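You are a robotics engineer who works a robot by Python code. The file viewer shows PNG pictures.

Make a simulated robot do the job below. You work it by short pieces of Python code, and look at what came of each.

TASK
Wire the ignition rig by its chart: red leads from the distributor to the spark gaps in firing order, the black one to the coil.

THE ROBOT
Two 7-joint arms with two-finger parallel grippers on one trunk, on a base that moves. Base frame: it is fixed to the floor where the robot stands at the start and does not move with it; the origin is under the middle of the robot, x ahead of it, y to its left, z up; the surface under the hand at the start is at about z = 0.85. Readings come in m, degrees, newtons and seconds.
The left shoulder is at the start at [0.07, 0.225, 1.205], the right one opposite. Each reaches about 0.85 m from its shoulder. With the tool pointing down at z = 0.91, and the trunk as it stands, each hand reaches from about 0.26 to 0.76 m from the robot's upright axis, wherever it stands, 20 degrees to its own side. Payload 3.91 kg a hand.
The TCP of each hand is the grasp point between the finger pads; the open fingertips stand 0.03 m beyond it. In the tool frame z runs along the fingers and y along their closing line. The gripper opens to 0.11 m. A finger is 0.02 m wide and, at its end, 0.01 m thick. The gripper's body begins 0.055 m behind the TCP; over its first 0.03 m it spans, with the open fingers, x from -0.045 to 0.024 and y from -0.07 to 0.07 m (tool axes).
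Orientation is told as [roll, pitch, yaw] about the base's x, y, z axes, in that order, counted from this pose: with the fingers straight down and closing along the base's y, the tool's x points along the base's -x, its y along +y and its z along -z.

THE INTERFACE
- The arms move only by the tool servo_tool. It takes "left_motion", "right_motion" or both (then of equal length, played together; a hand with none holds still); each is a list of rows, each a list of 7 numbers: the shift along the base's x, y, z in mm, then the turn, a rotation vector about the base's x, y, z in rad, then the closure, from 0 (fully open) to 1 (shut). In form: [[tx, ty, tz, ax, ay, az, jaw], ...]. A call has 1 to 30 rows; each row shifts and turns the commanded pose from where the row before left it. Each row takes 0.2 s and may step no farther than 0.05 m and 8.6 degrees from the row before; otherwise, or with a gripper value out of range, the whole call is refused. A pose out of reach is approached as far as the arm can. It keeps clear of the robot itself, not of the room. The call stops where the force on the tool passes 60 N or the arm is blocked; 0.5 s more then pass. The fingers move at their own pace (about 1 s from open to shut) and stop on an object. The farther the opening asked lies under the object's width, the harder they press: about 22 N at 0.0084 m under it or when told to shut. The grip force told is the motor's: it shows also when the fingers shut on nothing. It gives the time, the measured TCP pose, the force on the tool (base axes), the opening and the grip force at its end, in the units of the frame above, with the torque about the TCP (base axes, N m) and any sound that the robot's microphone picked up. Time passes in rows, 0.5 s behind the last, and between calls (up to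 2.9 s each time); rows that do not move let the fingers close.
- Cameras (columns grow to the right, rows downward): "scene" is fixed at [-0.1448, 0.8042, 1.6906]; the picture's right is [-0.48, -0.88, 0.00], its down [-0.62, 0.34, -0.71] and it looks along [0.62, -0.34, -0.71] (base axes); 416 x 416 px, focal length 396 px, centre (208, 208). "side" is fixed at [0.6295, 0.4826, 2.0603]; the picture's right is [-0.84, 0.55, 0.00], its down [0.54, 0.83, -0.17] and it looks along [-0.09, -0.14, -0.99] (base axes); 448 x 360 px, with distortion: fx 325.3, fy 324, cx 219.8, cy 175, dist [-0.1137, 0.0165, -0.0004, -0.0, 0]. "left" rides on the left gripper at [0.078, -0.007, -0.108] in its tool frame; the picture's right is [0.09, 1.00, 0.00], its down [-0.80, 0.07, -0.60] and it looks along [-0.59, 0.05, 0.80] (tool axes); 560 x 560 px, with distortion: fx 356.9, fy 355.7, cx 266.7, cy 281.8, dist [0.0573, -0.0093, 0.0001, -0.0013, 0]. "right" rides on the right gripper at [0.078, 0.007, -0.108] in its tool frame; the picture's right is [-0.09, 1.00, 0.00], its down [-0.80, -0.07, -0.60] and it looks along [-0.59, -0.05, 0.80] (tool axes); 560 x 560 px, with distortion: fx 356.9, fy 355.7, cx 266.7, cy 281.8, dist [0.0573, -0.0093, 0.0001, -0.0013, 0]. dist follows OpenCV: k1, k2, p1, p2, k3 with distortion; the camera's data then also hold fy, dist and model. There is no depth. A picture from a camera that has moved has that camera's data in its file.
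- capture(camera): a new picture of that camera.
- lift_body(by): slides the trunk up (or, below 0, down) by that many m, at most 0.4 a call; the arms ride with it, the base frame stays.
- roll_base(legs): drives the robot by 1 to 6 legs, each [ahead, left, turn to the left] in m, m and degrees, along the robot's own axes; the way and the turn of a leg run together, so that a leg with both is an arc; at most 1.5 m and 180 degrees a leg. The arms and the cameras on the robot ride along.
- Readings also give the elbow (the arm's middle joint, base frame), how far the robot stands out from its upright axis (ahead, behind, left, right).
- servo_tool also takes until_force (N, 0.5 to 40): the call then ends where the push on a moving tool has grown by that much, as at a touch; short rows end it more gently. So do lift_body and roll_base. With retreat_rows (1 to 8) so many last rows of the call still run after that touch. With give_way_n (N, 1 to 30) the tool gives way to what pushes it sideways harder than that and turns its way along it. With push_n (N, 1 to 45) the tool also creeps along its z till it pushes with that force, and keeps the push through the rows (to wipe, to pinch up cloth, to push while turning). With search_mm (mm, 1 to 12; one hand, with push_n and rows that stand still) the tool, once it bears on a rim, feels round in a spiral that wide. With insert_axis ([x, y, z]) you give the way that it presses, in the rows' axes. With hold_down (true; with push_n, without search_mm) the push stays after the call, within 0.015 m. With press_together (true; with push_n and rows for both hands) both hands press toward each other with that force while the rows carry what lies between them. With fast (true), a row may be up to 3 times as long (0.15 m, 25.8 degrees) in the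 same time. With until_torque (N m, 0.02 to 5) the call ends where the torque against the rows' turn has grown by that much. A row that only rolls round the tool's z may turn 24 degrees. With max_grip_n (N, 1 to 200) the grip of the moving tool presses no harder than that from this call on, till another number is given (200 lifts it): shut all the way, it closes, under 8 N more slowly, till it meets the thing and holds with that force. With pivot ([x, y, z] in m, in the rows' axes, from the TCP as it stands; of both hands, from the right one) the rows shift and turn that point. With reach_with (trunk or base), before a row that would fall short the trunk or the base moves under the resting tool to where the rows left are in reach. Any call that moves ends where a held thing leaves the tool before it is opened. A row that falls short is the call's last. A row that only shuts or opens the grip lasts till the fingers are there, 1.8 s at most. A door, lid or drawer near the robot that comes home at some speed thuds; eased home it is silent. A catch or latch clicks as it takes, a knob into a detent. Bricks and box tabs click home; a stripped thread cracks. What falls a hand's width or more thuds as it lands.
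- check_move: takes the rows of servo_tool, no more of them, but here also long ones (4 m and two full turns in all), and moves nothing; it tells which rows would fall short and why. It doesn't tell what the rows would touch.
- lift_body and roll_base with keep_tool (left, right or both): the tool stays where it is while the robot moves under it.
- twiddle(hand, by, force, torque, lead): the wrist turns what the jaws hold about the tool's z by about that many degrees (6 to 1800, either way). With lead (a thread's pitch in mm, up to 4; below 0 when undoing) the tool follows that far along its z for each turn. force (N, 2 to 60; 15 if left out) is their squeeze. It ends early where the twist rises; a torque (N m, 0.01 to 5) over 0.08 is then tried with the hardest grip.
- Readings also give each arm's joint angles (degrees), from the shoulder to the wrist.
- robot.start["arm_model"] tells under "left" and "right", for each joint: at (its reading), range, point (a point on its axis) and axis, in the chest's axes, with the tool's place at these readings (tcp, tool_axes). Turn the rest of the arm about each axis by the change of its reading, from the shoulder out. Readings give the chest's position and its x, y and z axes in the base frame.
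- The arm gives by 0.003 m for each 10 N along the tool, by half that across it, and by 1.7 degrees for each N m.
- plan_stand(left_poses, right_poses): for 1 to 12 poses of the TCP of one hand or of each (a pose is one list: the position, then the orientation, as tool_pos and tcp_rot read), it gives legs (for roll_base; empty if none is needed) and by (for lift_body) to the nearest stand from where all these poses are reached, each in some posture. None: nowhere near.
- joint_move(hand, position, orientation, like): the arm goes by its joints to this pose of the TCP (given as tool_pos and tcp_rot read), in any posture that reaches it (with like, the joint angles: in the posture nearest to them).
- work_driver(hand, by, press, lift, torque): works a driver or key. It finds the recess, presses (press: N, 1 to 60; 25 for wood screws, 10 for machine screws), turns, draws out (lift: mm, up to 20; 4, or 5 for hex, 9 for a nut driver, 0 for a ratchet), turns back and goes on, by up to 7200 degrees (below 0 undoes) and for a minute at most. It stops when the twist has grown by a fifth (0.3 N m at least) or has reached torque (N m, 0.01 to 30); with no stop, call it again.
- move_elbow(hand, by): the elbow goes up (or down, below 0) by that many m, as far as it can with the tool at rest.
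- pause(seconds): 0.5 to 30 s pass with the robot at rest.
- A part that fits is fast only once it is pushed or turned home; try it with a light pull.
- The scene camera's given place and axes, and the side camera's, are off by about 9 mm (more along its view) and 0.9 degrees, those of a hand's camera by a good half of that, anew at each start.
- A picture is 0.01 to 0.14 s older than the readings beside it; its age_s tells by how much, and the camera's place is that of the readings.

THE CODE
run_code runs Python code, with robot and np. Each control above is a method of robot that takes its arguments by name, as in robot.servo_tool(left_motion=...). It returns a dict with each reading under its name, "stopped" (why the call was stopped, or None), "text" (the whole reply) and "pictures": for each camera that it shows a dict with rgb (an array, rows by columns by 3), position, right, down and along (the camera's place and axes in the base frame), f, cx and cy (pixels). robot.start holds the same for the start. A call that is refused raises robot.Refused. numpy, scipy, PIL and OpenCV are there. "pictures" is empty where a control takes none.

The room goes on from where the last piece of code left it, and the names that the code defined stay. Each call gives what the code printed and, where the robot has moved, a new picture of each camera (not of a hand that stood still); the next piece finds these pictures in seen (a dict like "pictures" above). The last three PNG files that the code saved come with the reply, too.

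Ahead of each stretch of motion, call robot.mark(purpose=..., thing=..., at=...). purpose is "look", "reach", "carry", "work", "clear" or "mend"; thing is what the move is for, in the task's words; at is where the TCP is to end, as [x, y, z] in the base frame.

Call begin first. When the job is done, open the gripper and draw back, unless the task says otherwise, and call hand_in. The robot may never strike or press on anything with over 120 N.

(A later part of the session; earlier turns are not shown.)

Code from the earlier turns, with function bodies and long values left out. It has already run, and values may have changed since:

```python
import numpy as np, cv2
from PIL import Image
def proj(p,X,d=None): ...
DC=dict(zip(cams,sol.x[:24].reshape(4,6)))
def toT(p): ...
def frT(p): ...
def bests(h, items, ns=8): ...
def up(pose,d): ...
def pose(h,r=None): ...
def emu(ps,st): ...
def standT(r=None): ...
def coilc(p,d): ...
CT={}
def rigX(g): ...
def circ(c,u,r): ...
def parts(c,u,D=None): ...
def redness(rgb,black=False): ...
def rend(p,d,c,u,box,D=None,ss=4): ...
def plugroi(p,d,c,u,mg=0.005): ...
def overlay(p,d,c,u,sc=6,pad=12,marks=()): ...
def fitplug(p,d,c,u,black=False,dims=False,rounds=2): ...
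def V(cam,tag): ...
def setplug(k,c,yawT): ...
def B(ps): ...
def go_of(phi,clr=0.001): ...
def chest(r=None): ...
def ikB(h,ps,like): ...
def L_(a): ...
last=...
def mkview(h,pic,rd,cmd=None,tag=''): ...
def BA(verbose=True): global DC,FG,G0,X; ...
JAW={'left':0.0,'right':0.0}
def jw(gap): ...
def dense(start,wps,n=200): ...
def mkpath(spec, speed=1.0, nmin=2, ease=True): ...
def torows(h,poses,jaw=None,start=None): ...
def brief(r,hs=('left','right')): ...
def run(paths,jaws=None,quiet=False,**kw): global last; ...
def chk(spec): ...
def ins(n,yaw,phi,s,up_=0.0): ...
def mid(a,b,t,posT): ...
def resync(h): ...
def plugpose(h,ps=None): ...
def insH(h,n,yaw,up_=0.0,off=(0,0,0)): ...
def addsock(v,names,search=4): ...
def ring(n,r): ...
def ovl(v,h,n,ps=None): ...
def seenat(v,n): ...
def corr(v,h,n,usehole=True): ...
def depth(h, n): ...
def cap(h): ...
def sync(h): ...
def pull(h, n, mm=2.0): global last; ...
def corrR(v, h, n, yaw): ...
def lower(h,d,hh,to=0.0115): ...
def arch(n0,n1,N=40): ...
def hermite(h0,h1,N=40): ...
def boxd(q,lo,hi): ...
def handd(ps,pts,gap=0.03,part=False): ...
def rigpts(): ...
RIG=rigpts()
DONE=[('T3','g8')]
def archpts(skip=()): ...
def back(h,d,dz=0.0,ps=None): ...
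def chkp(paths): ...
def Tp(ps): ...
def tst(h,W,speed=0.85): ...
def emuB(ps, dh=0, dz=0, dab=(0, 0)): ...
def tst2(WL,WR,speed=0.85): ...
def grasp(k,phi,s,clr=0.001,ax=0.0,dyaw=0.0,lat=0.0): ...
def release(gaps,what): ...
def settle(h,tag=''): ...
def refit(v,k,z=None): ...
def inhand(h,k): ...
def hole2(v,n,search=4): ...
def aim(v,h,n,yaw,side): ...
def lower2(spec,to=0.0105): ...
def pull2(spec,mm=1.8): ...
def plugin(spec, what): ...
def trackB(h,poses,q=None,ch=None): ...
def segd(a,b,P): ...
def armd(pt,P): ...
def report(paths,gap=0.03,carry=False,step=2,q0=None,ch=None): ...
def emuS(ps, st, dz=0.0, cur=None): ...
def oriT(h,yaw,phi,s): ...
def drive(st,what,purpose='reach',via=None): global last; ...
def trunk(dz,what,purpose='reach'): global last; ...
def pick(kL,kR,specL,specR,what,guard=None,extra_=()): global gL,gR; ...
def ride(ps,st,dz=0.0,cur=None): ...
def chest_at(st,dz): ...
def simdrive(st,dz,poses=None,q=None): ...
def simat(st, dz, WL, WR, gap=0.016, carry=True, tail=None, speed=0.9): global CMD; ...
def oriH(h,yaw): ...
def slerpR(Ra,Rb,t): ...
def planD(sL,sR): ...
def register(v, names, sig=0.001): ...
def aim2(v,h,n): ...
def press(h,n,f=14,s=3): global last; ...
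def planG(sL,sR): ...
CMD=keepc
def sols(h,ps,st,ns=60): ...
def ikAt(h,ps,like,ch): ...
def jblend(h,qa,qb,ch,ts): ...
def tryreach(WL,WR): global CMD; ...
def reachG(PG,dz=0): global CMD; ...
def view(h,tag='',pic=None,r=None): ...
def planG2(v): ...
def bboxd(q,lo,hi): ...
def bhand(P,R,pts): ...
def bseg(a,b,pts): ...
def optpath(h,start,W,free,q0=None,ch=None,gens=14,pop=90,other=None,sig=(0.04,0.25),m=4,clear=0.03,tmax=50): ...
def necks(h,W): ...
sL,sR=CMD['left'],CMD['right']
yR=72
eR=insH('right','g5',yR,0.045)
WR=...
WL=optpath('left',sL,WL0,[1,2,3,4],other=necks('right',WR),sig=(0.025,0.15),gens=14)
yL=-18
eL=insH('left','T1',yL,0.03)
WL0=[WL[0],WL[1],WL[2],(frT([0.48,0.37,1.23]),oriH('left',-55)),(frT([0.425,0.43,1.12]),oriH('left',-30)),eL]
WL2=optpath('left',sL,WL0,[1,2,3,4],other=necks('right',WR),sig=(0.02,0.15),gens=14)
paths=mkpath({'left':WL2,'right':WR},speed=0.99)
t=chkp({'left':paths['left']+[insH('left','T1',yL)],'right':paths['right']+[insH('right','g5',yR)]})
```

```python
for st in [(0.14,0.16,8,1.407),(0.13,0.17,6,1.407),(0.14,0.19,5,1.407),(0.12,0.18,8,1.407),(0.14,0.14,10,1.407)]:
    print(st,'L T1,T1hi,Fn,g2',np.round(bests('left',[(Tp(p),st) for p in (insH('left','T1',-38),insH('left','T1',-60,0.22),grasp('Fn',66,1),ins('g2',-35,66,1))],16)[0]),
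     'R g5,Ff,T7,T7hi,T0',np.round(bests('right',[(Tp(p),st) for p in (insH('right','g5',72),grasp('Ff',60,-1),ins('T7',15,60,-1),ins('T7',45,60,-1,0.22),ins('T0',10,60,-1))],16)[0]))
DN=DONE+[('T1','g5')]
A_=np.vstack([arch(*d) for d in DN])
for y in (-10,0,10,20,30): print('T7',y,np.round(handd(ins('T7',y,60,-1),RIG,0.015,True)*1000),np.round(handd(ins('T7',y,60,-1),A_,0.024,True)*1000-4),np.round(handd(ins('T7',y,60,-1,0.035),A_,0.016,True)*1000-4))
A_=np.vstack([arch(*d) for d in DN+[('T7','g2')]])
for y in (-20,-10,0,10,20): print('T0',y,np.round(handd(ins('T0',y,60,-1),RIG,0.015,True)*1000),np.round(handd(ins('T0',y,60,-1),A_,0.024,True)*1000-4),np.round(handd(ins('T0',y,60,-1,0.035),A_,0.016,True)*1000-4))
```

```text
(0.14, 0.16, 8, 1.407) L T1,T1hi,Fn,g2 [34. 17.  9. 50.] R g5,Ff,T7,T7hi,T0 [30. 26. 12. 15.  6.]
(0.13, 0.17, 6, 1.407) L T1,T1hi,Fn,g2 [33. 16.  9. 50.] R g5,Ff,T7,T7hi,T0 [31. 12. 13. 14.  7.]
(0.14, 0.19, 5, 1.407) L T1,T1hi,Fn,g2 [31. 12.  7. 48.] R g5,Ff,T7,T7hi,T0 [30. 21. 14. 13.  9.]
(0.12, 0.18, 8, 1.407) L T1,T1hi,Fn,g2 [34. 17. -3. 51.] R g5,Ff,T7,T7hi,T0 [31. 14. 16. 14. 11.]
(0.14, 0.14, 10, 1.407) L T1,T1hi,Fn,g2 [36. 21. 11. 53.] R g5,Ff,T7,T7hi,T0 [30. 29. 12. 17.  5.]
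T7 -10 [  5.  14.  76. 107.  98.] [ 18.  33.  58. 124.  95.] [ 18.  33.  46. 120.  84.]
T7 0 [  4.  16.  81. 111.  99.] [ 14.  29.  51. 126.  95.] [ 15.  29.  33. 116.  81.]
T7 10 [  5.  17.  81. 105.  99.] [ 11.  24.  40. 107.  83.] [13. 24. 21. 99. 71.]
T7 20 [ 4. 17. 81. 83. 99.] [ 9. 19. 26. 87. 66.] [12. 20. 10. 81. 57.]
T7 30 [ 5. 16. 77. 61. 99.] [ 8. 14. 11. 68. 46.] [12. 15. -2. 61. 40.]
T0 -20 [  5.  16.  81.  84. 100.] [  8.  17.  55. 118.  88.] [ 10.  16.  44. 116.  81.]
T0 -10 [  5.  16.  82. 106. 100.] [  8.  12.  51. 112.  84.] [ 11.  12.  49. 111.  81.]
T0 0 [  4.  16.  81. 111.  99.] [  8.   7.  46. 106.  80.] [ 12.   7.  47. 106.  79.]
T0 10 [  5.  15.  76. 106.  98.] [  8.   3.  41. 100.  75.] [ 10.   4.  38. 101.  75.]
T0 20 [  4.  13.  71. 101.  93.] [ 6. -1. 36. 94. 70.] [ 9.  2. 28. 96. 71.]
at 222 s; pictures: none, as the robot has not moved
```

```python
QF=(0.14,0.15,8.5); yL=-35; eL=insH('left','T1',yL,0.03)
rL=ride(sL,QF); rR=ride(sR,QF)
mL=(frT([0.455,0.075,1.03]),slerpR(rL[1],oriH('left',-65),0.18)); mR=(frT([0.77,0.10,1.02]),slerpR(rR[1],eR[1],0.22))
p1=mkpath({'left':[up(sL,frT([0.01,0,0.05])),emuS(mL,QF)],'right':[up(sR,frT([-0.012,0,0.05])),emuS(mR,QF)]},speed=0.8)
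qe=report(p1,0.016,True); simdrive(QF,0,{h:p1[h][-1] for h in p1},qe); ch=chest_at(QF,0)
WR=[(frT([0.69,0.07,1.10]),slerpR(rR[1],eR[1],0.5)),(frT([0.57,0.08,1.15]),slerpR(rR[1],eR[1],0.85)),(frT([0.44,0.14,1.13]),eR[1]),(frT([0.405,0.185,1.06]),eR[1]),eR]
WL0=[(frT([0.52,0.13,1.14]),slerpR(rL[1],oriH('left',-65),0.45)),(frT([0.55,0.28,1.22]),slerpR(rL[1],oriH('left',-65),0.8)),(frT([0.48,0.41,1.21]),oriH('left',-65)),(frT([0.44,0.445,1.10]),oriH('left',-48)),eL]
oth=[plugpose('right',w)[0]-plugpose('right',w)[1]*0.023 for w in [mR]+WR]
WL=optpath('left',mL,WL0,[0,1,2,3],q0=qe['left'],ch=ch,other=oth,sig=(0.02,0.12),gens=14)
keepc=dict(CMD); CMD={'left':mL,'right':mR}; p2=mkpath({'left':WL,'right':WR},speed=0.92); report(p2,0.016,True,q0=qe,ch=ch); CMD=keepc
print(len(p1['left']),len(p2['left']),chkp({'left':p1['left']+[emuS(p,QF) for p in p2['left']+[insH('left','T1',yL)]],'right':p1['right']+[emuS(p,QF) for p in p2['right']+[insH('right','g5',yR)]]}))
```

```text
left arch [336, 337, 341, 346, 346] rig min 289
left arm  [146, 157, 177, 191, 197] ikerr 0 q4max 94 end [  83.   -4. -106.   94.  -65.   -1.   -1.]
right arch [362, 363, 388, 415, 431] rig min 153
right arm  [238, 284, 319, 335, 339] ikerr 0 q4max 74 end [ 69.  35. -83.  74. -57. -13. -42.]
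cable [407, 405, 411, 411, 415] 
span  [390, 359, 323, 298, 288]
drive left [331, 292, 252, 204, 156, 109, 64] [197, 172, 154, 144, 143, 131, 104]
drive right [210, 203, 196, 191, 187, 184, 151] [339, 332, 325, 319, 293, 246, 203]
left cost 0.94 err,margin,clear [ 0.     14.0087  0.0141] gens 14 21 s
[array([0.513, 0.155, 1.174]), array([0.551, 0.287, 1.245]), array([0.47 , 0.429, 1.221]), array([0.441, 0.449, 1.103]), array([0.463, 0.44 , 1.022])]
left arch [46, 35, 36, 49, 56, 52, 54, 37, 55, 45, 33, 18] rig min 37
left arm  [106, 119, 137, 156, 154, 153, 157, 166, 179, 167, 159, 130] ikerr 0 q4max 129 end [  53.   85. -124.  117.   34.   13. -128.]
right arch [159, 176, 167, 153, 144, 122, 93, 79, 56, 40, 34, 32] rig min 50
right arm  [226, 253, 266, 275, 280, 277, 261, 246, 218, 196, 172, 164] ikerr 21 q4max 142 end [ 10.  57. -80. 125.   9. -12.  24.]
cable [108, 100, 86, 81, 87, 97, 97, 66, 68, 55, 41, 26] 
span  [247, 200, 169, 155, 156, 169, 204, 242, 253, 233, 219, 216]
9 24 every row is in reach
at 222 s; pictures: scene, side
```

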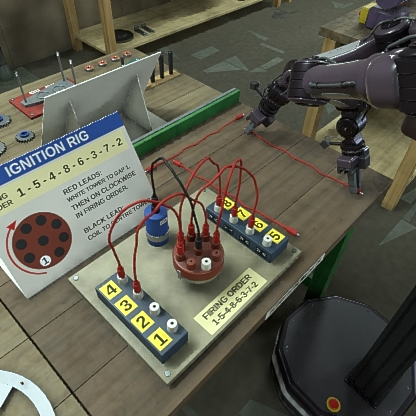

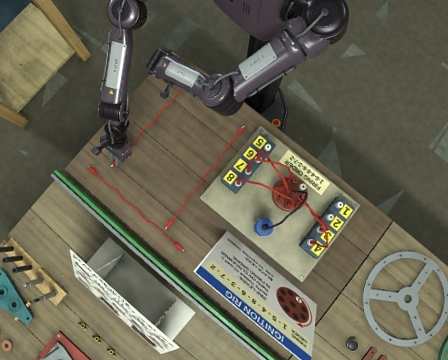

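```python
yR=80; eR=insH('right','g5',yR,0.045)
WR=[(frT([0.69,0.07,1.10]),slerpR(rR[1],oriH('right',90),0.5)),(frT([0.58,0.09,1.14]),slerpR(rR[1],oriH('right',90),0.87)),(frT([0.465,0.15,1.11]),oriH('right',90)),(frT([0.42,0.185,1.045]),oriH('right',84)),eR]
keepc=dict(CMD); CMD={'left':mL,'right':mR}; p2=mkpath({'left':WL,'right':WR},speed=0.92); report(p2,0.016,True,q0=qe,ch=ch); CMD=keepc
t=chkp({'left':p1['left']+[emuS(p,QF) for p in p2['left']+[insH('left','T1',yL)]],'right':p1['right']+[emuS(p,QF) for p in p2['right']+[insH('right','g5',yR)]]}); print(t)
if 'every row' in t:
    robot.mark(purpose='carry',thing='sixth red lead',at=L_(p1['left'][-1][0])); run(p1)
    if last['stopped'] is None: drive(QF,'sixth red lead','carry')
    if last['stopped'] is None:
        for h in CMD: CMD[h]=((CMD[h][0]+pose(h)[0])/2,pose(h)[1])
        paths=mkpath({'left':WL,'right':WR},speed=0.92); t=chkp({'left':paths['left']+[insH('left','T1',yL)],'right':paths['right']+[insH('right','g5',yR)]}); print(t)
        if 'every row' in t:
            robot.mark(purpose='carry',thing='sixth red lead',at=L_(eL[0])); run(paths)
```

```text
left arch [45, 35, 36, 50, 57, 49, 52, 39, 54, 47, 32, 18] rig min 37
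left arm  [105, 122, 141, 156, 154, 152, 161, 169, 179, 166, 159, 130] ikerr 0 q4max 129 end [  53.   85. -124.  117.   34.   13. -129.]
right arch [158, 175, 159, 147, 136, 111, 80, 54, 29, 25, 31, 31] rig min 50
right arm  [229, 261, 276, 281, 282, 272, 246, 221, 196, 174, 161, 157] ikerr 0 q4max 133 end [ 15.  59. -79. 123.  -1.  -7.  27.]
cable [114, 97, 84, 82, 89, 99, 85, 66, 42, 42, 41, 26] 
span  [243, 192, 163, 154, 157, 171, 208, 242, 249, 232, 219, 216]
every row is in reach
t 224.8 stopped: None {"left joints allow a turn about the tool's z of": [190.0, -180.0], "right joints allow a turn about the tool's z of": [300.0, -160.0]}
  left [ 0.4657 -0.0709  1.0304] off cmd mm [-1.   0.7  0.4] deg [-0.2  0.1  0.4] F [-0.5, -0.5, -0.6] gap 0.0142 21.7 q [  81.   -3. -104.   94.  -68.   -2.   -2.]
  right [ 0.779  -0.028   1.0192] off cmd mm [-0.8  1.1 -0.8] deg [-0.3 -0.1 -0. ] F [0.0, 0.0, -0.6] gap 0.0146 22.3 q [ 74.  35. -91.  74. -54. -10. -38.]
stand [0.1406 0.1578 8.378  1.409 ]
t 227.2 stopped: None {}
  left [0.4133 0.2139 1.0313] off cmd mm [ 4.1 -2.3  1.3] deg [-0.2 -0.1  0.1] F [-1.0, 0.1, -0.1] gap 0.0142 22.0 q [  81.   -3. -104.   94.  -68.   -2.   -2.]
  right [0.7042 0.3332 1.02  ] off cmd mm [ 2.1 -1.6  0. ] deg [-0.1 -0.1  0.2] F [0.9, -0.1, 0.0] gap 0.0146 22.0 q [ 74.  35. -91.  74. -54. -10. -38.]
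every row is in reach
t 233.4 stopped: None {"left joints allow a turn about the tool's z of": [40.0, -300.0], "right joints allow a turn about the tool's z of": [150.0, -210.0]}
  left [0.3103 0.5594 1.022 ] off cmd mm [ 2.2 -0.6 -0.5] deg [ 0.1 -0.2  0. ] F [-0.1, 0.8, -0.5] gap 0.0142 22.1 q [  55.   83. -126.  117.   35.   12. -128.]
  right [0.3346 0.3108 1.0046] off cmd mm [ 1.1 -1.1  0.7] deg [-0.   0.1  0.4] F [-0.1, -0.2, -0.6] gap 0.0145 22.5 q [ 17.  59. -80. 123.  -1.  -6.  28.]
at 233 s; pictures: scene, right, left, side
```

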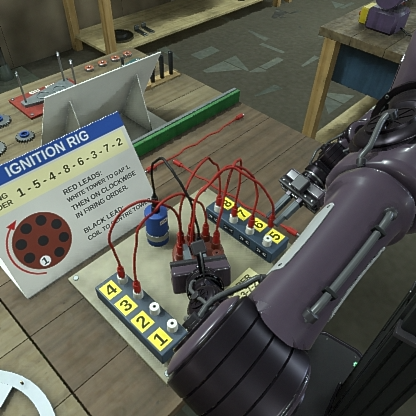

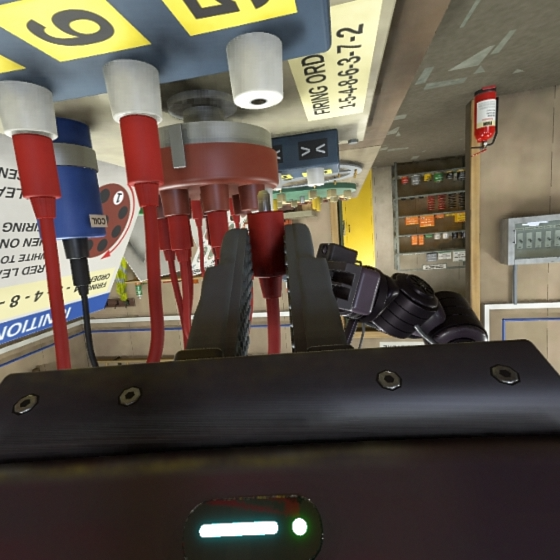

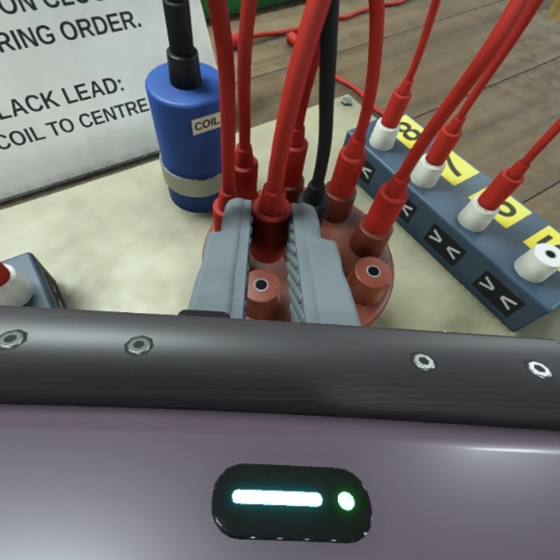

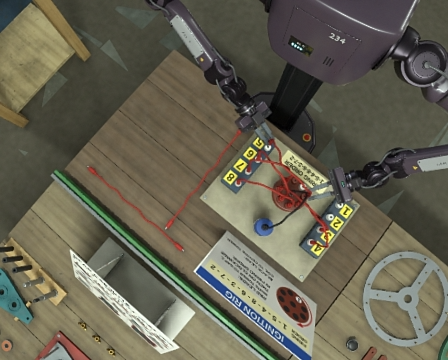

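```python
vl=settle('left','hov7'); vr=settle('right','hov7')
wr,t1=register(vr,['g5']); wl,t2=register(vl,['T1','T7','g5'])
dL,hL=aim2(wl,'left','T1'); dR,hR=aim2(wr,'right','g5')
Image.fromarray(np.hstack([t1,t2])).save('a.png')
Image.fromarray(np.hstack([ovl(wl,'left','T1',wl['pose']),ovl(wr,'right','g5',wr['pose'])])).save('b.png')
```

```text
right g5 score 113 shift [0.  1.5 0. ]
right view shift (table, mm) [ 0.2 -0.2 -0.4] res px [-0. -0.]
left T1 score 48 shift [-0.1  0.3  0. ]
left T7 score 56 shift [-0.1  0.3  0. ]
left g5 score 99 shift [-0.4  0.8  0. ]
left view shift (table, mm) [ 0.1 -0.2  0.1] res px [ 0.   0.1 -0.   0.1 -0.  -0.5]
left correct [-1.1  1.5  0. ] height 29.8 tilt [0.2 0. ]
right correct [-1.   1.1  0. ] height 45.5 tilt [-0.1 -0. ]
at 233 s; pictures: a.png, b.png
```

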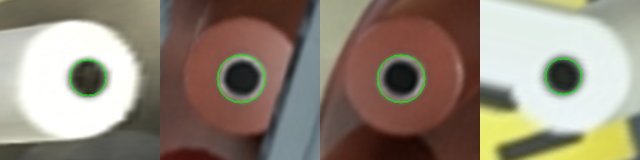

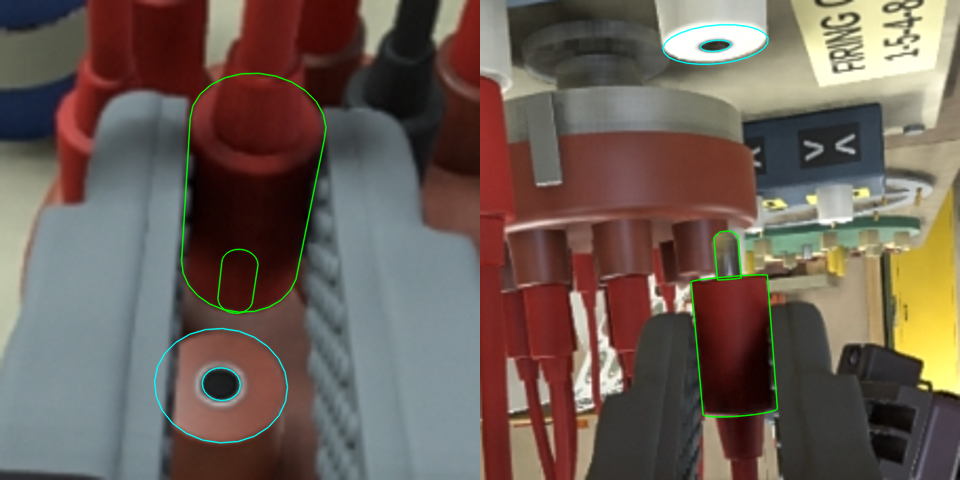

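```python
def pull2(spec,mm=1.4):
    z0={h:pose(h)[0][2] for h in spec}
    run({h:[up(CMD[h],mm/1000)]*4 for h in spec},quiet=True)
    for h,n in spec.items(): print(h,'pull: rose mm',round((pose(h)[0][2]-z0[h])*1000,1),'F',last[h+'_wrist_force'],last.get(h+'_mean force'),'heard',last.get('heard'),last['stopped'],'depth',depth(h,n))
print(plugin({'left':('T1',dL,hL),'right':('g5',dR,hR)},'sixth red lead into tower T1 and spark gap 5'))
```

```text
lowered None [[-0.2, 0.3, -1.5], [-0.4, -0.3, 0.3]]
t 238.3 stopped: stopped in row 3 (left hand): it sank and bears again, or is held from two sides; the commanded pose is now the measured one {'left_mean force': [-0.64, 0.88, 7.15], 'right_mean force': [-0.01, -0.13, -0.14], "left joints allow a turn about the tool's z of": [50.0, -300.0], 'the left tool went since the first touch': [-0.0002, 0.0003, -0.0069], 'heard': 'snap', 'stopped in row 3 (left hand)': 'it sank and bears again, or is held from two sides; the commanded pose is now the measured one'}
  left [0.3085 0.5591 0.9916] off cmd mm [  0.8  -1.  -11.2] deg [-0.2 -0.9  0.1] F [0.0, 0.0, 2.1] gap 0.0142 22.2 q [  50.   77. -126.  110.   42.   13. -126.]
depth -0.4
t 242.0 stopped: stopped in row 3 (right hand): it sank and bears again, or is held from two sides; the commanded pose is now the measured one {'left_mean force': [-0.29, 0.78, 2.62], 'right_mean force': [0.58, -0.6, 7.05], "right joints allow a turn about the tool's z of": [190.0, -210.0], 'the right tool went since the first touch': [0.0, 0.0, -0.0061], 'heard': 'snap', 'stopped in row 3 (right hand)': 'it sank and bears again, or is held from two sides; the commanded pose is now the measured one'}
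  right [0.334  0.3107 0.9584] off cmd mm [  0.5  -1.3 -11.4] deg [ 1.  -0.1 -0. ] F [-0.2, -0.3, 0.8] gap 0.0145 21.8 q [ 14.  55. -81. 113.   1.  -0.  25.]
depth -0.0
left pull: rose mm 0.2 F [-0.6, -0.7, -4.6] [0.66, -0.88, -3.59] heard None None depth -0.3
right pull: rose mm 0.2 F [-0.3, 0.0, -5.2] [-0.59, 0.58, -4.07] heard None None depth -0.0
True
at 243 s; pictures: scene, right, left, side
```

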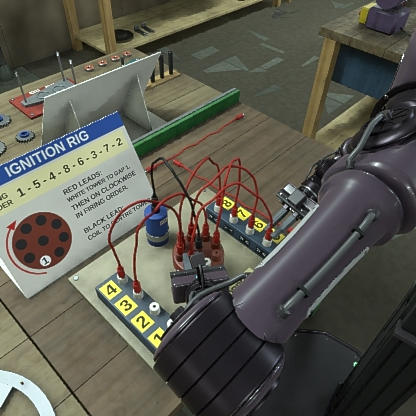

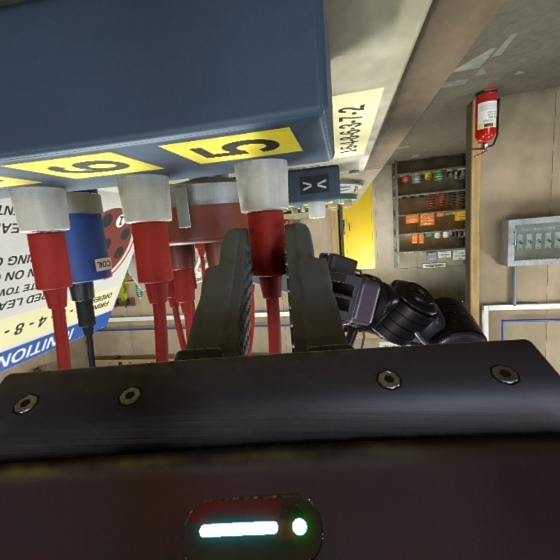

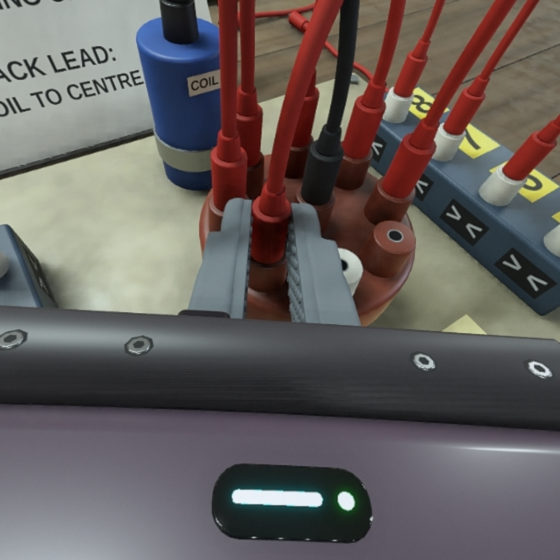

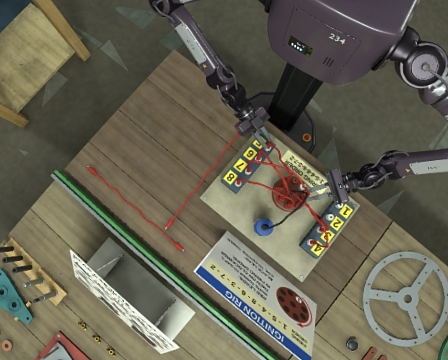

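```python
DONE.append(('T1','g5'))
gL=grasp('Fn',68,1); gR=grasp('Ff',60,-1); pL=up(gL,0.055); pR=up(gR,0.055)
WL0=[back('left',0.04,0.012),(frT([0.435,0.45,1.11]),oriH('left',-48)),(frT([0.47,0.42,1.215]),oriH('left',-65)),(frT([0.54,0.27,1.24]),slerpR(pL[1],oriH('left',-65),0.78)),(frT([0.48,0.11,1.14]),slerpR(pL[1],oriH('left',-65),0.35)),pL]
WL=optpath('left',CMD['left'],WL0,[1,2,3,4],sig=(0.02,0.12),gens=14)
WR=[back('right',0.05,0.005),mid(pR,CMD['right'],0.88,(0.48,0.08,1.0)),mid(pR,CMD['right'],0.65,(0.59,0.04,1.01)),mid(pR,CMD['right'],0.4,(0.71,0.05,1.01)),mid(pR,CMD['right'],0.15,(0.80,0.09,0.98)),pR]
paths=mkpath({'left':WL,'right':WR},speed=0.97)
full={'left':paths['left']+[up(gL,0.03),up(gL,-0.001)],'right':paths['right']+[up(gR,0.03),gR]}; report(full,0.026)
t=chkp(full); print(len(paths['left']),t[:500])
```

```text
left cost 1.669 err,margin,clear [ 0.     11.5816  0.    ] gens 14 25 s
[array([0.433, 0.461, 1.019]), array([0.42 , 0.491, 1.116]), array([0.456, 0.399, 1.209]), array([0.53 , 0.273, 1.27 ]), array([0.477, 0.12 , 1.168]), array([0.422, 0.097, 0.938])]
left arch [32, 57, 65, 59, 47, 40, 53, 76, 63, 59, 44, 39, 42, 45, 46] rig min 14
left arm  [149, 191, 194, 170, 146, 135, 141, 148, 161, 147, 119, 82, 65, 58, 28] ikerr 0 q4max 132 end [  64.  -15. -119.   62.  -65.    9.  -15.]
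right arch [43, 81, 110, 131, 149, 167, 168, 168, 169, 165, 163, 162, 153, 146, 137] rig min 57
right arm  [195, 231, 241, 244, 249, 245, 235, 219, 205, 191, 175, 162, 152, 147, 140] ikerr 0 q4max 123 end [ 60.   8. -95.  31. -32. -20. -70.]
28 every row is in reach
at 243 s; pictures: scene, side
```

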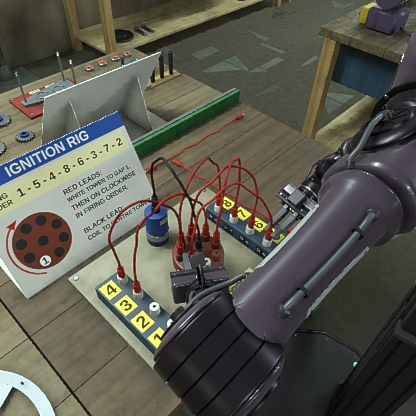

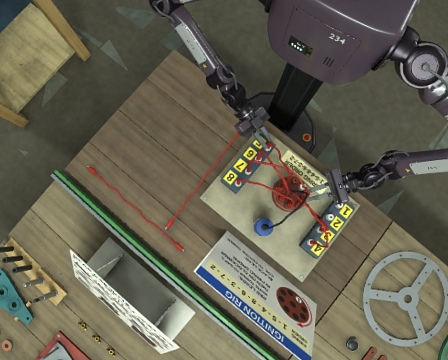

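```python
n=len(paths['left'])
release({'left':0.025,'right':0.026},'sixth red lead')
robot.mark(purpose='reach',thing='both plugs of the seventh red lead',at=L_(pL[0]))
_=run(paths,{h:np.where(np.arange(n)<n//2,JAW[h],jw(0.031)) for h in paths})
```

```text
released [0.0246, 0.0266] None
t 251.8 stopped: None {"left joints allow a turn about the tool's z of": [130.0, -190.0], "right joints allow a turn about the tool's z of": [240.0, -150.0]}
  left [0.3718 0.2204 0.9377] off cmd mm [-0.7 -0.1 -0.2] deg [-0.2  0.  -0.2] F [-0.2, 0.8, 0.1] gap 0.0316 0.0 q [  70.  -11. -113.   74.  -70.    8.  -10.]
  right [0.7643 0.3671 0.9376] off cmd mm [0.2 0.4 0.3] deg [-0.   0.3 -0.2] F [0.3, 0.2, 0.0] gap 0.0315 0.1 q [  68.   15. -100.   47.  -39.  -23.  -59.]
at 252 s; pictures: scene, right, left, side
```

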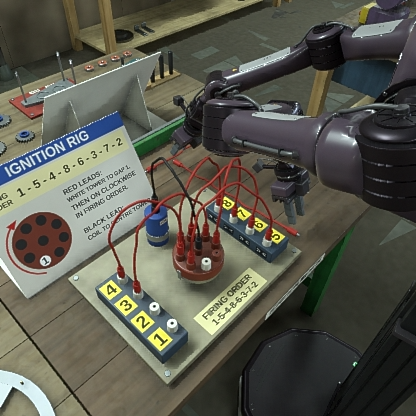

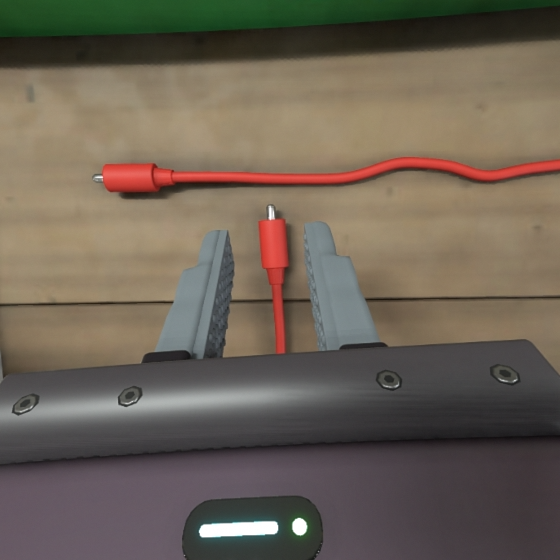

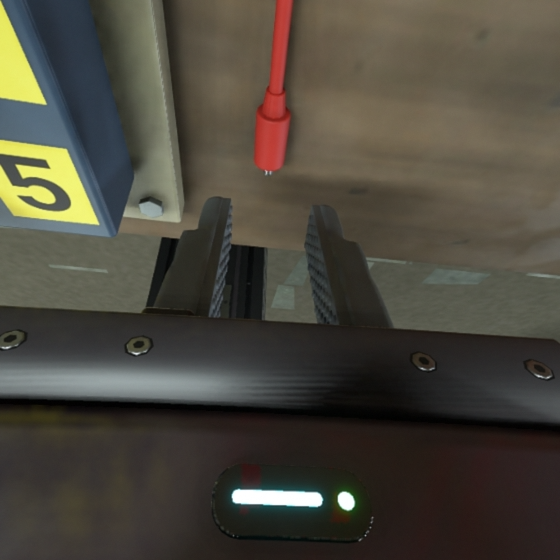

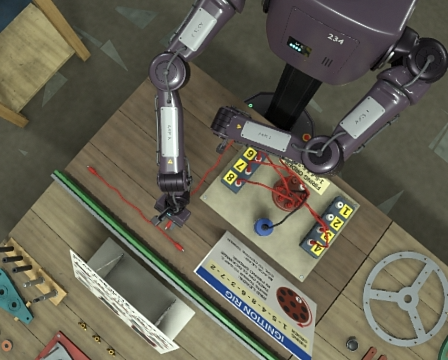

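```python
print(pick('Fn','Ff',dict(phi=68,s=1,ax=-0.001),dict(phi=60,s=-1,ax=-0.001),'both plugs of the seventh red lead',extra_=[('right','Hl')]))
```

```text
Fn [0.4123 0.0978 0.858 ] shift [0.6 0.8 0. ] yaw -177.3 was -177.1 0.0054
Ff [0.8538 0.1187 0.858 ] shift [ 0.6 -0.2  0. ] yaw 3.0 was 3.3 0.0061
Hl [0.8945 0.2004 0.858 ] shift [0.  0.7 0. ] yaw 88.9 was 89.3 0.0076
every row is in reach
left arch [45, 46] rig min 16
left arm  [36, 23] ikerr 0 q4max 73 end [  62.  -13. -116.   62.  -68.    6.  -17.]
right arch [139, 136] rig min 100
right arm  [141, 139] ikerr 0 q4max 46 end [ 60.   9. -96.  33. -32. -21. -68.]
t 254.1 stopped: None {"left joints allow a turn about the tool's z of": [70.0, -200.0], "right joints allow a turn about the tool's z of": [190.0, -150.0]}
  left [0.3749 0.2218 0.8821] off cmd mm [ 1.1 -0.1 -1. ] deg [ 0.3 -0.1 -0. ] F [-0.3, -0.5, -0.1] gap 0.0316 0.1 q [  64.  -15. -119.   62.  -66.    8.  -16.]
  right [0.7631 0.3638 0.8818] off cmd mm [-0.3 -2.4 -1.1] deg [-0.2 -0.2  0.2] F [-0.2, 0.1, -0.2] gap 0.0315 0.0 q [  62.    7. -102.   31.  -32.  -18.  -63.]
t 254.9 stopped: None {'left_mean force': [0.04, -0.11, 0.09], 'right_mean force': [-0.04, 0.12, 0.18], "left joints allow a turn about the tool's z of": [70.0, -200.0], "right joints allow a turn about the tool's z of": [190.0, -150.0]}
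  left [0.3747 0.2222 0.8823] off cmd mm [ 0.9  0.3 -0.8] deg [ 0.3 -0.1  0.1] F [-0.3, 0.3, -0.3] gap 0.0148 21.6 q [  64.  -15. -118.   62.  -66.    8.  -16.]
  right [0.7637 0.3643 0.8822] off cmd mm [ 0.3 -1.9 -0.7] deg [-0.2 -0.1  0.2] F [0.2, 0.0, 1.6] gap 0.0146 22.0 q [  62.    7. -102.   31.  -32.  -17.  -63.]
True
at 255 s; pictures: scene, right, left, side, a.png
```

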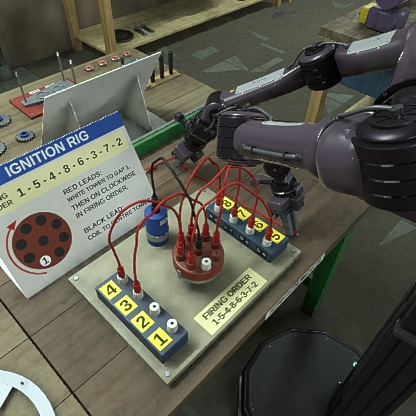

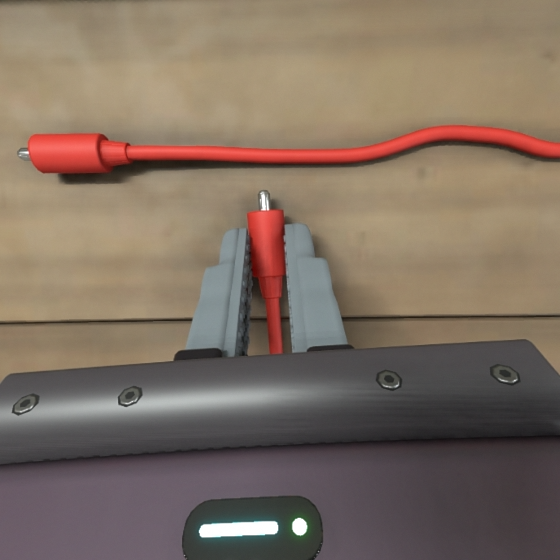

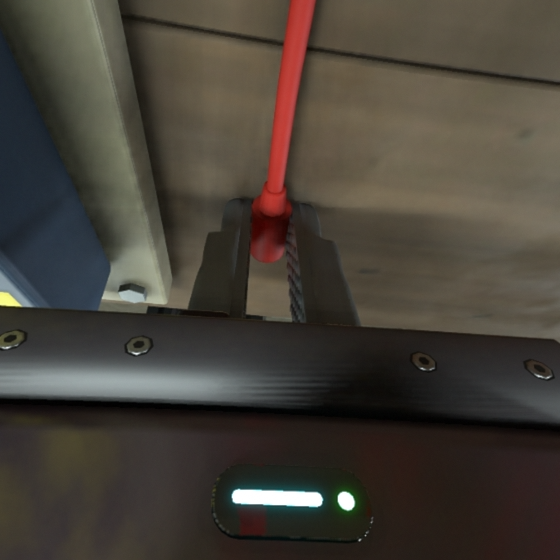

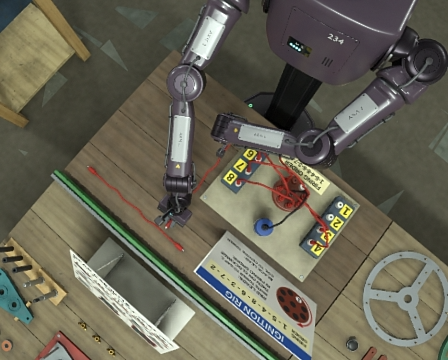

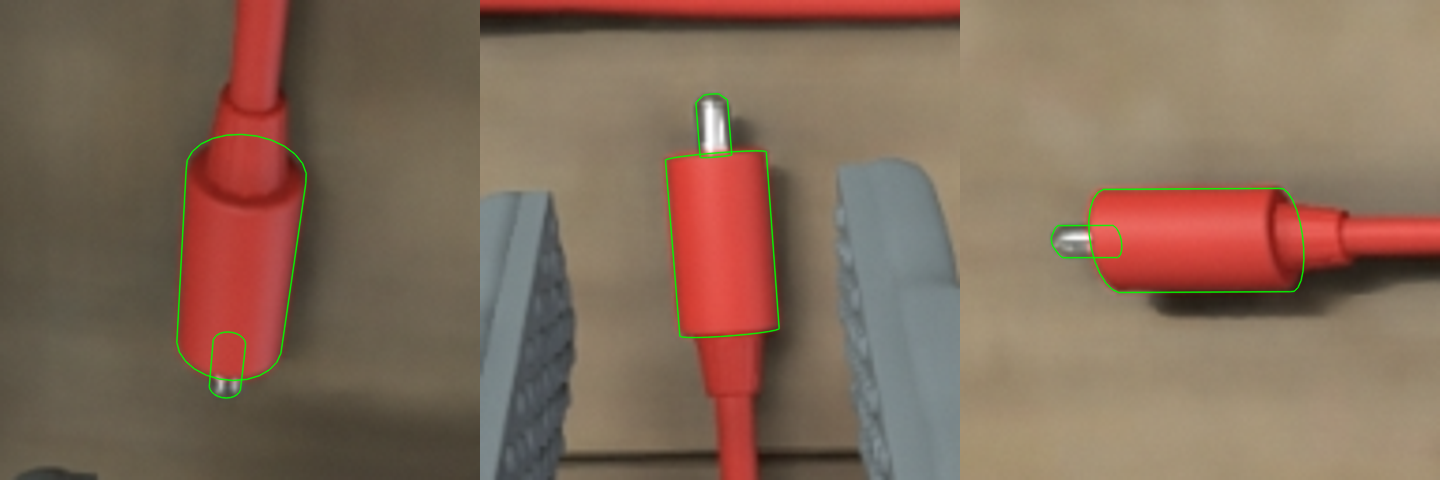

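```python
Image.fromarray(np.hstack([inhand('left','Fn'),inhand('right','Ff')])).save('a.png')
sL,sR=CMD['left'],CMD['right']; yL=-35; yR=8
eL=insH('left','g2',yL,0.035); eR=insH('right','T7',yR,0.035)
for st in [(-0.04,0.2,5,1.409),(0.0,0.2,8,1.409),(0.0,0.25,5,1.409),(-0.03,0.28,3,1.409),(0.02,0.3,0,1.409)]:
    print(st,'L',np.round(bests('left',[(Tp(p),st) for p in (insH('left','g2',yL),(frT([0.33,0.35,1.02]),oriH('left',-40)),ins('g1',-40,62,-1))],16)[0]),
     'R',np.round(bests('right',[(Tp(p),st) for p in (insH('right','T7',yR),(frT([0.37,0.36,1.04]),oriH('right',15)),(frT([0.34,0.2,1.04]),oriH('right',45)),ins('T0',-3,60,-1))],16)[0]))
```

```text
left in hand [-0.0015 -0.0002  0.0276] [-0.9283 -0.0027  0.3718] 0.011
right in hand [ 0.0011 -0.0004  0.0288] [0.8661 0.0139 0.4996] 0.0162
(-0.04, 0.2, 5, 1.409) L [56. 26. 58.] R [21. 27. 19. 11.]
(0.0, 0.2, 8, 1.409) L [55. 23. 54.] R [25. 23. 14. 14.]
(0.0, 0.25, 5, 1.409) L [54. 22. 47.] R [23. 23. 13. 20.]
(-0.03, 0.28, 3, 1.409) L [54. 24. 47.] R [26. 28. 16. 24.]
(0.02, 0.3, 0, 1.409) L [48. 19. 39.] R [26. 30. 13. 23.]
at 255 s; pictures: a.png
```

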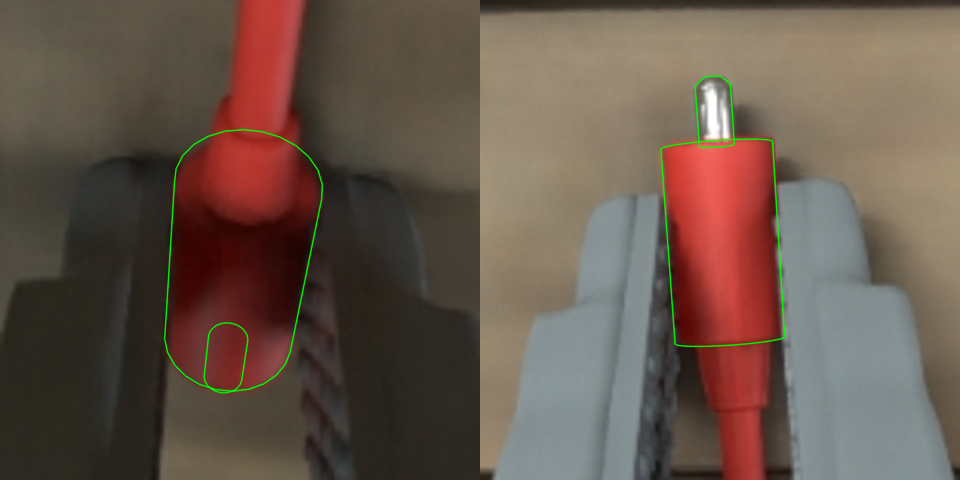

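```python
Q7=(-0.04,0.22,3)
rL=ride(sL,Q7); rR=ride(sR,Q7); print(toT(rL[0]),toT(rR[0]))
mL=(frT([0.275,0.125,1.0]),slerpR(rL[1],oriH('left',-50),0.15)); mR=(frT([0.60,0.09,1.0]),slerpR(rR[1],oriH('right',60),0.2))
p1=mkpath({'left':[up(sL,frT([0.012,-0.002,0.05])),emuS(mL,Q7)],'right':[up(sR,frT([-0.012,0,0.05])),emuS(mR,Q7)]},speed=0.8)
qe=report(p1,0.016,True); simdrive(Q7,0,{h:p1[h][-1] for h in p1},qe); ch=chest_at(Q7,0)
WL=[(frT([0.305,0.24,1.02]),slerpR(rL[1],oriH('left',-50),0.5)),(frT([0.32,0.37,1.03]),slerpR(rL[1],oriH('left',-50),0.85)),(frT([0.35,0.48,1.02]),oriH('left',-45)),(frT([0.41,0.55,1.0]),oriH('left',-38)),eL]
WR=[(frT([0.49,0.07,1.03]),slerpR(rR[1],oriH('right',60),0.6)),(frT([0.375,0.14,1.04]),slerpR(rR[1],oriH('right',60),0.97)),(frT([0.345,0.26,1.04]),oriH('right',35)),(frT([0.385,0.35,1.035]),oriH('right',14)),eR]
def chkall(p1,p2,st,tail): return chkp({h:p1[h]+[emuS(p,st) for p in p2[h]+[tail[h]]] for h in p1})
tail={'left':insH('left','g2',yL),'right':insH('right','T7',yR)}
keepc=dict(CMD); CMD={'left':mL,'right':mR}; p2=mkpath({'left':WL,'right':WR},speed=0.9); report(p2,0.016,True,q0=qe,ch=ch); CMD=keepc
print(len(p1['left']),len(p2['left']),chkall(p1,p2,Q7,tail))
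```

```text
[0.2365 0.1342 0.8831] [0.6508 0.1142 0.8824]
left arch [48, 49, 48, 48] rig min 44
left arm  [50, 77, 84, 85] ikerr 0 q4max 88 end [  81.   -6. -109.   88.  -68.    1.   -8.]
right arch [136, 147, 160, 169] rig min 108
right arm  [136, 154, 179, 192] ikerr 0 q4max 70 end [ 65.  33. -80.  70. -55. -23. -38.]
cable [114, 103, 93, 91] 
span  [373, 333, 309, 299]
drive left [48, 46, 50, 48, 57, 77, 91] [85, 92, 96, 105, 116, 125, 139]
drive right [151, 143, 118, 94, 73, 59, 53] [192, 174, 159, 144, 128, 118, 113]
left arch [87, 72, 59, 53, 58, 75, 98, 124, 119, 104, 108, 68, 38] rig min 40
left arm  [138, 134, 134, 139, 151, 170, 193, 215, 216, 193, 173, 143, 125] ikerr 0 q4max 130 end [  45.   72. -101.   88.   27.   19. -111.]
right arch [58, 74, 93, 111, 114, 101, 82, 66, 46, 41, 58, 45, 13] rig min 40
right arm  [122, 155, 184, 208, 224, 230, 234, 228, 211, 187, 166, 151, 119] ikerr 0 q4max 125 end [ 10.  -8. -67.  82.  63. -37.   0.]
cable [69, 69, 68, 51, 39, 43, 56, 71, 55, 56, 57, 37, 1] 
span  [291, 261, 237, 218, 203, 193, 188, 191, 196, 189, 187, 182, 184]
8 25 every row is in reach
at 255 s; pictures: scene, side
```

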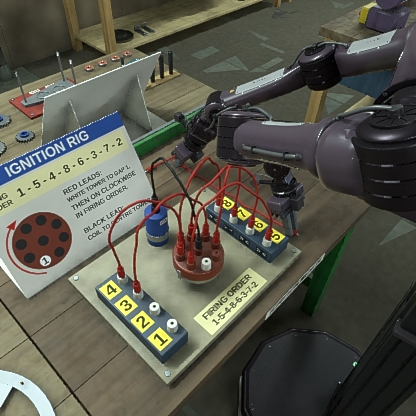

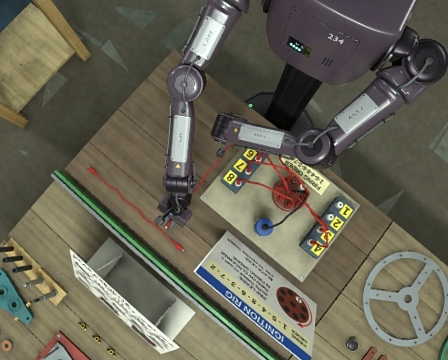

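```python
robot.mark(purpose='carry',thing='seventh red lead',at=L_(p1['left'][-1][0])); run(p1)
if last['stopped'] is None: drive(Q7,'seventh red lead','carry')
def archview(pics,ds):
    o=[]
    for c,bx in (('scene',(90,140,300,350)),('side',(200,120,360,280))):
        s=800/(bx[2]-bx[0]); im=np.array(Image.fromarray(pics[c]['rgb']).crop(bx).resize((800,800),Image.BICUBIC))
        for d in ds:
            for u,v in (proj(pics[c],arch(*d),DC[c])-bx[:2])*s: cv2.circle(im,(int(u),int(v)),1,(0,255,0),-1)
        o.append(im)
    return np.hstack(o)
Image.fromarray(archview({c:cap(c) for c in ('scene','side')},[('T1','g5'),('T5','g3'),('C','coil')])).save('a.png')
```

```text
t 257.6 stopped: None {"left joints allow a turn about the tool's z of": [160.0, -190.0], "right joints allow a turn about the tool's z of": [330.0, -170.0]}
  left [0.4127 0.2278 0.999 ] off cmd mm [-0.6 -0.6 -1. ] deg [ 0.1  0.3 -0. ] F [-0.5, -0.1, 0.2] gap 0.0146 21.8 q [  80.   -6. -109.   87.  -68.    1.   -9.]
  right [0.7257 0.324  1.0001] off cmd mm [-0.4  0.8  0.1] deg [-0.  -0.   0.2] F [0.6, 0.2, -0.8] gap 0.0141 22.0 q [ 69.  32. -86.  70. -53. -20. -34.]
stand [-0.0377  0.2164  3.078   1.4101]
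t 259.9 stopped: None {}
  left [0.2217 0.2017 0.9996] off cmd mm [-5.9  1.6 -0.4] deg [0.2 0.3 0.2] F [-0.1, 0.1, -0.6] gap 0.0146 21.7 q [  80.   -6. -109.   87.  -68.    1.   -9.]
  right [0.5419 0.2681 0.9999] off cmd mm [-5.9  2.6 -0.1] deg [ 0.  -0.3  0.2] F [0.8, 0.0, -0.2] gap 0.0141 22.3 q [ 69.  32. -86.  70. -53. -20. -34.]
at 260 s; pictures: scene, right, left, side, a.png
```

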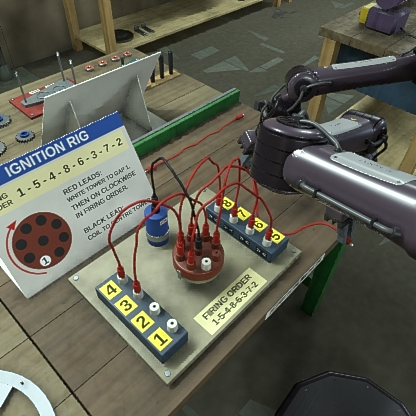

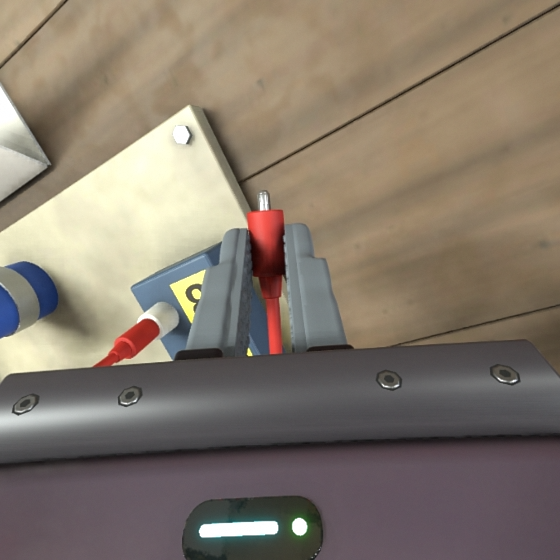

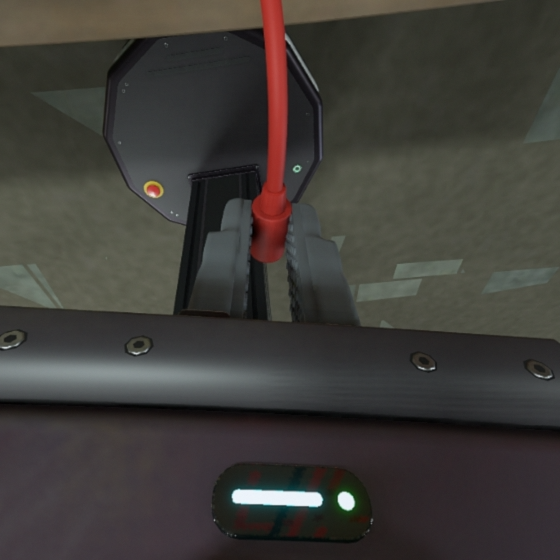

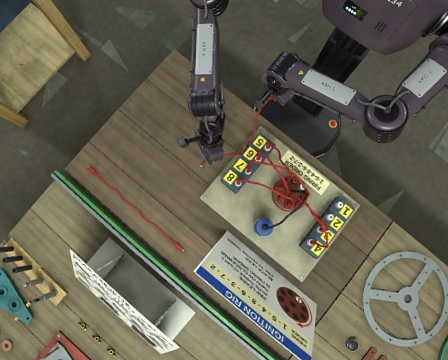

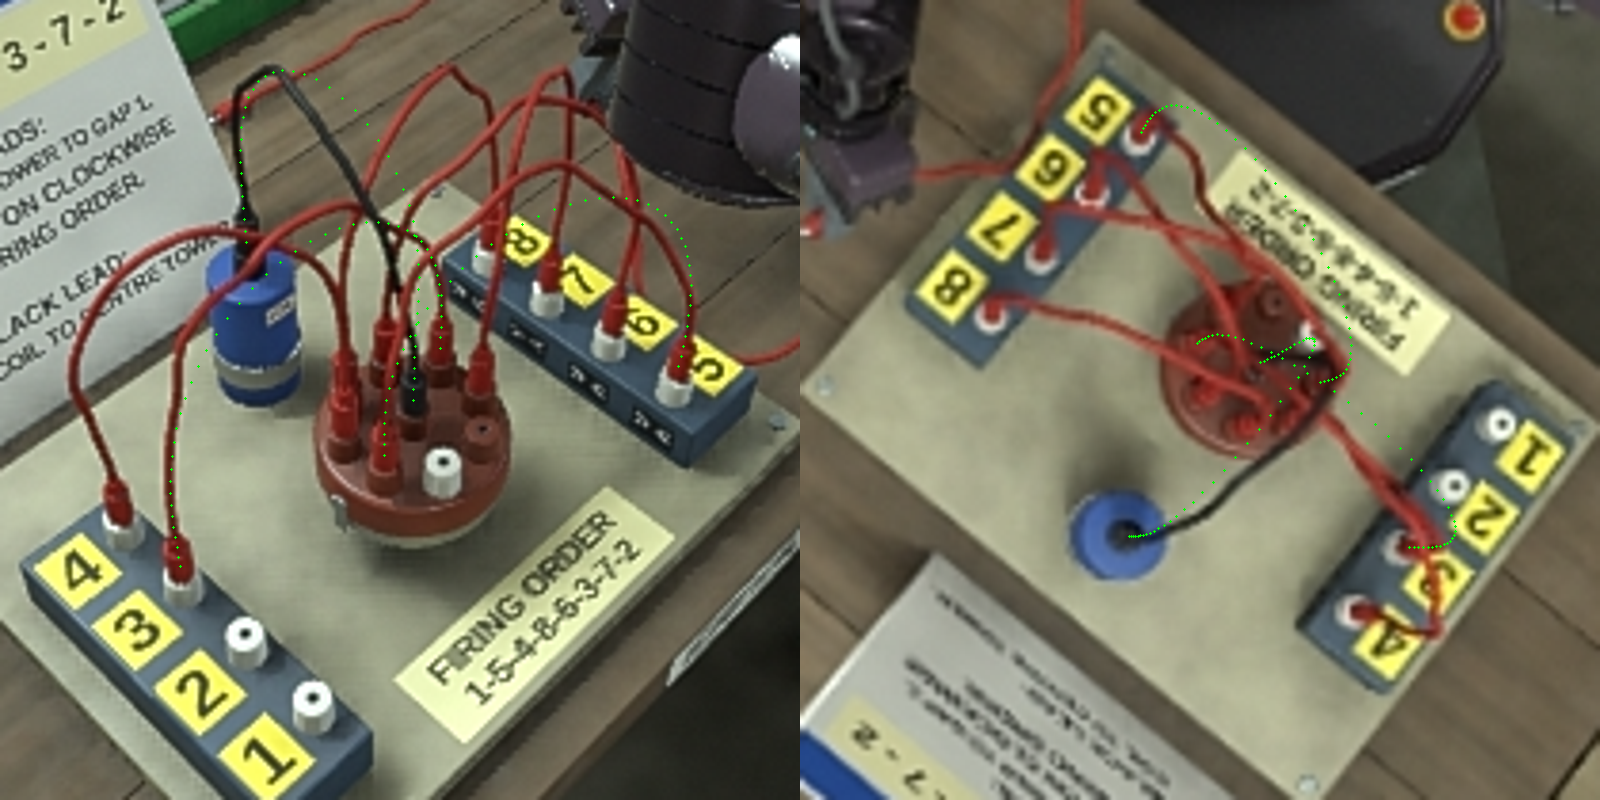

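```python
for h in CMD:
    print(h,pose(h)[0],seen[h]['position']-pose(h)[1]@CT[h]['position']); settle(h)
paths=mkpath({'left':WL,'right':WR},speed=0.9); t=chkp({h:paths[h]+[tail[h]] for h in paths}); print(t)
if 'every row' in t:
    robot.mark(purpose='carry',thing='seventh red lead',at=L_(eR[0])); _=run(paths)
```

```text
left [0.2217 0.2017 0.9996] [0.2214 0.2005 1.0007]
right [0.5419 0.2681 0.9999] [0.5423 0.268  0.9993]
every row is in reach
t 267.1 stopped: None {"left joints allow a turn about the tool's z of": [70.0, -290.0], "right joints allow a turn about the tool's z of": [10.0, -360.0]}
  left [0.2621 0.6724 0.9921] off cmd mm [0.1 0.1 0.9] deg [-0.1  0.2 -0.2] F [-0.1, -0.1, -0.2] gap 0.0146 22.4 q [  57.   70. -115.   87.   31.   18. -107.]
  right [0.3084 0.4791 1.029 ] off cmd mm [ 3.3  0.9 -0.1] deg [0.1 0.1 0.1] F [0.0, 0.1, -0.4] gap 0.0141 22.2 q [ 15.  -5. -72.  81.  63. -42.   6.]
at 267 s; pictures: scene, right, left, side
```

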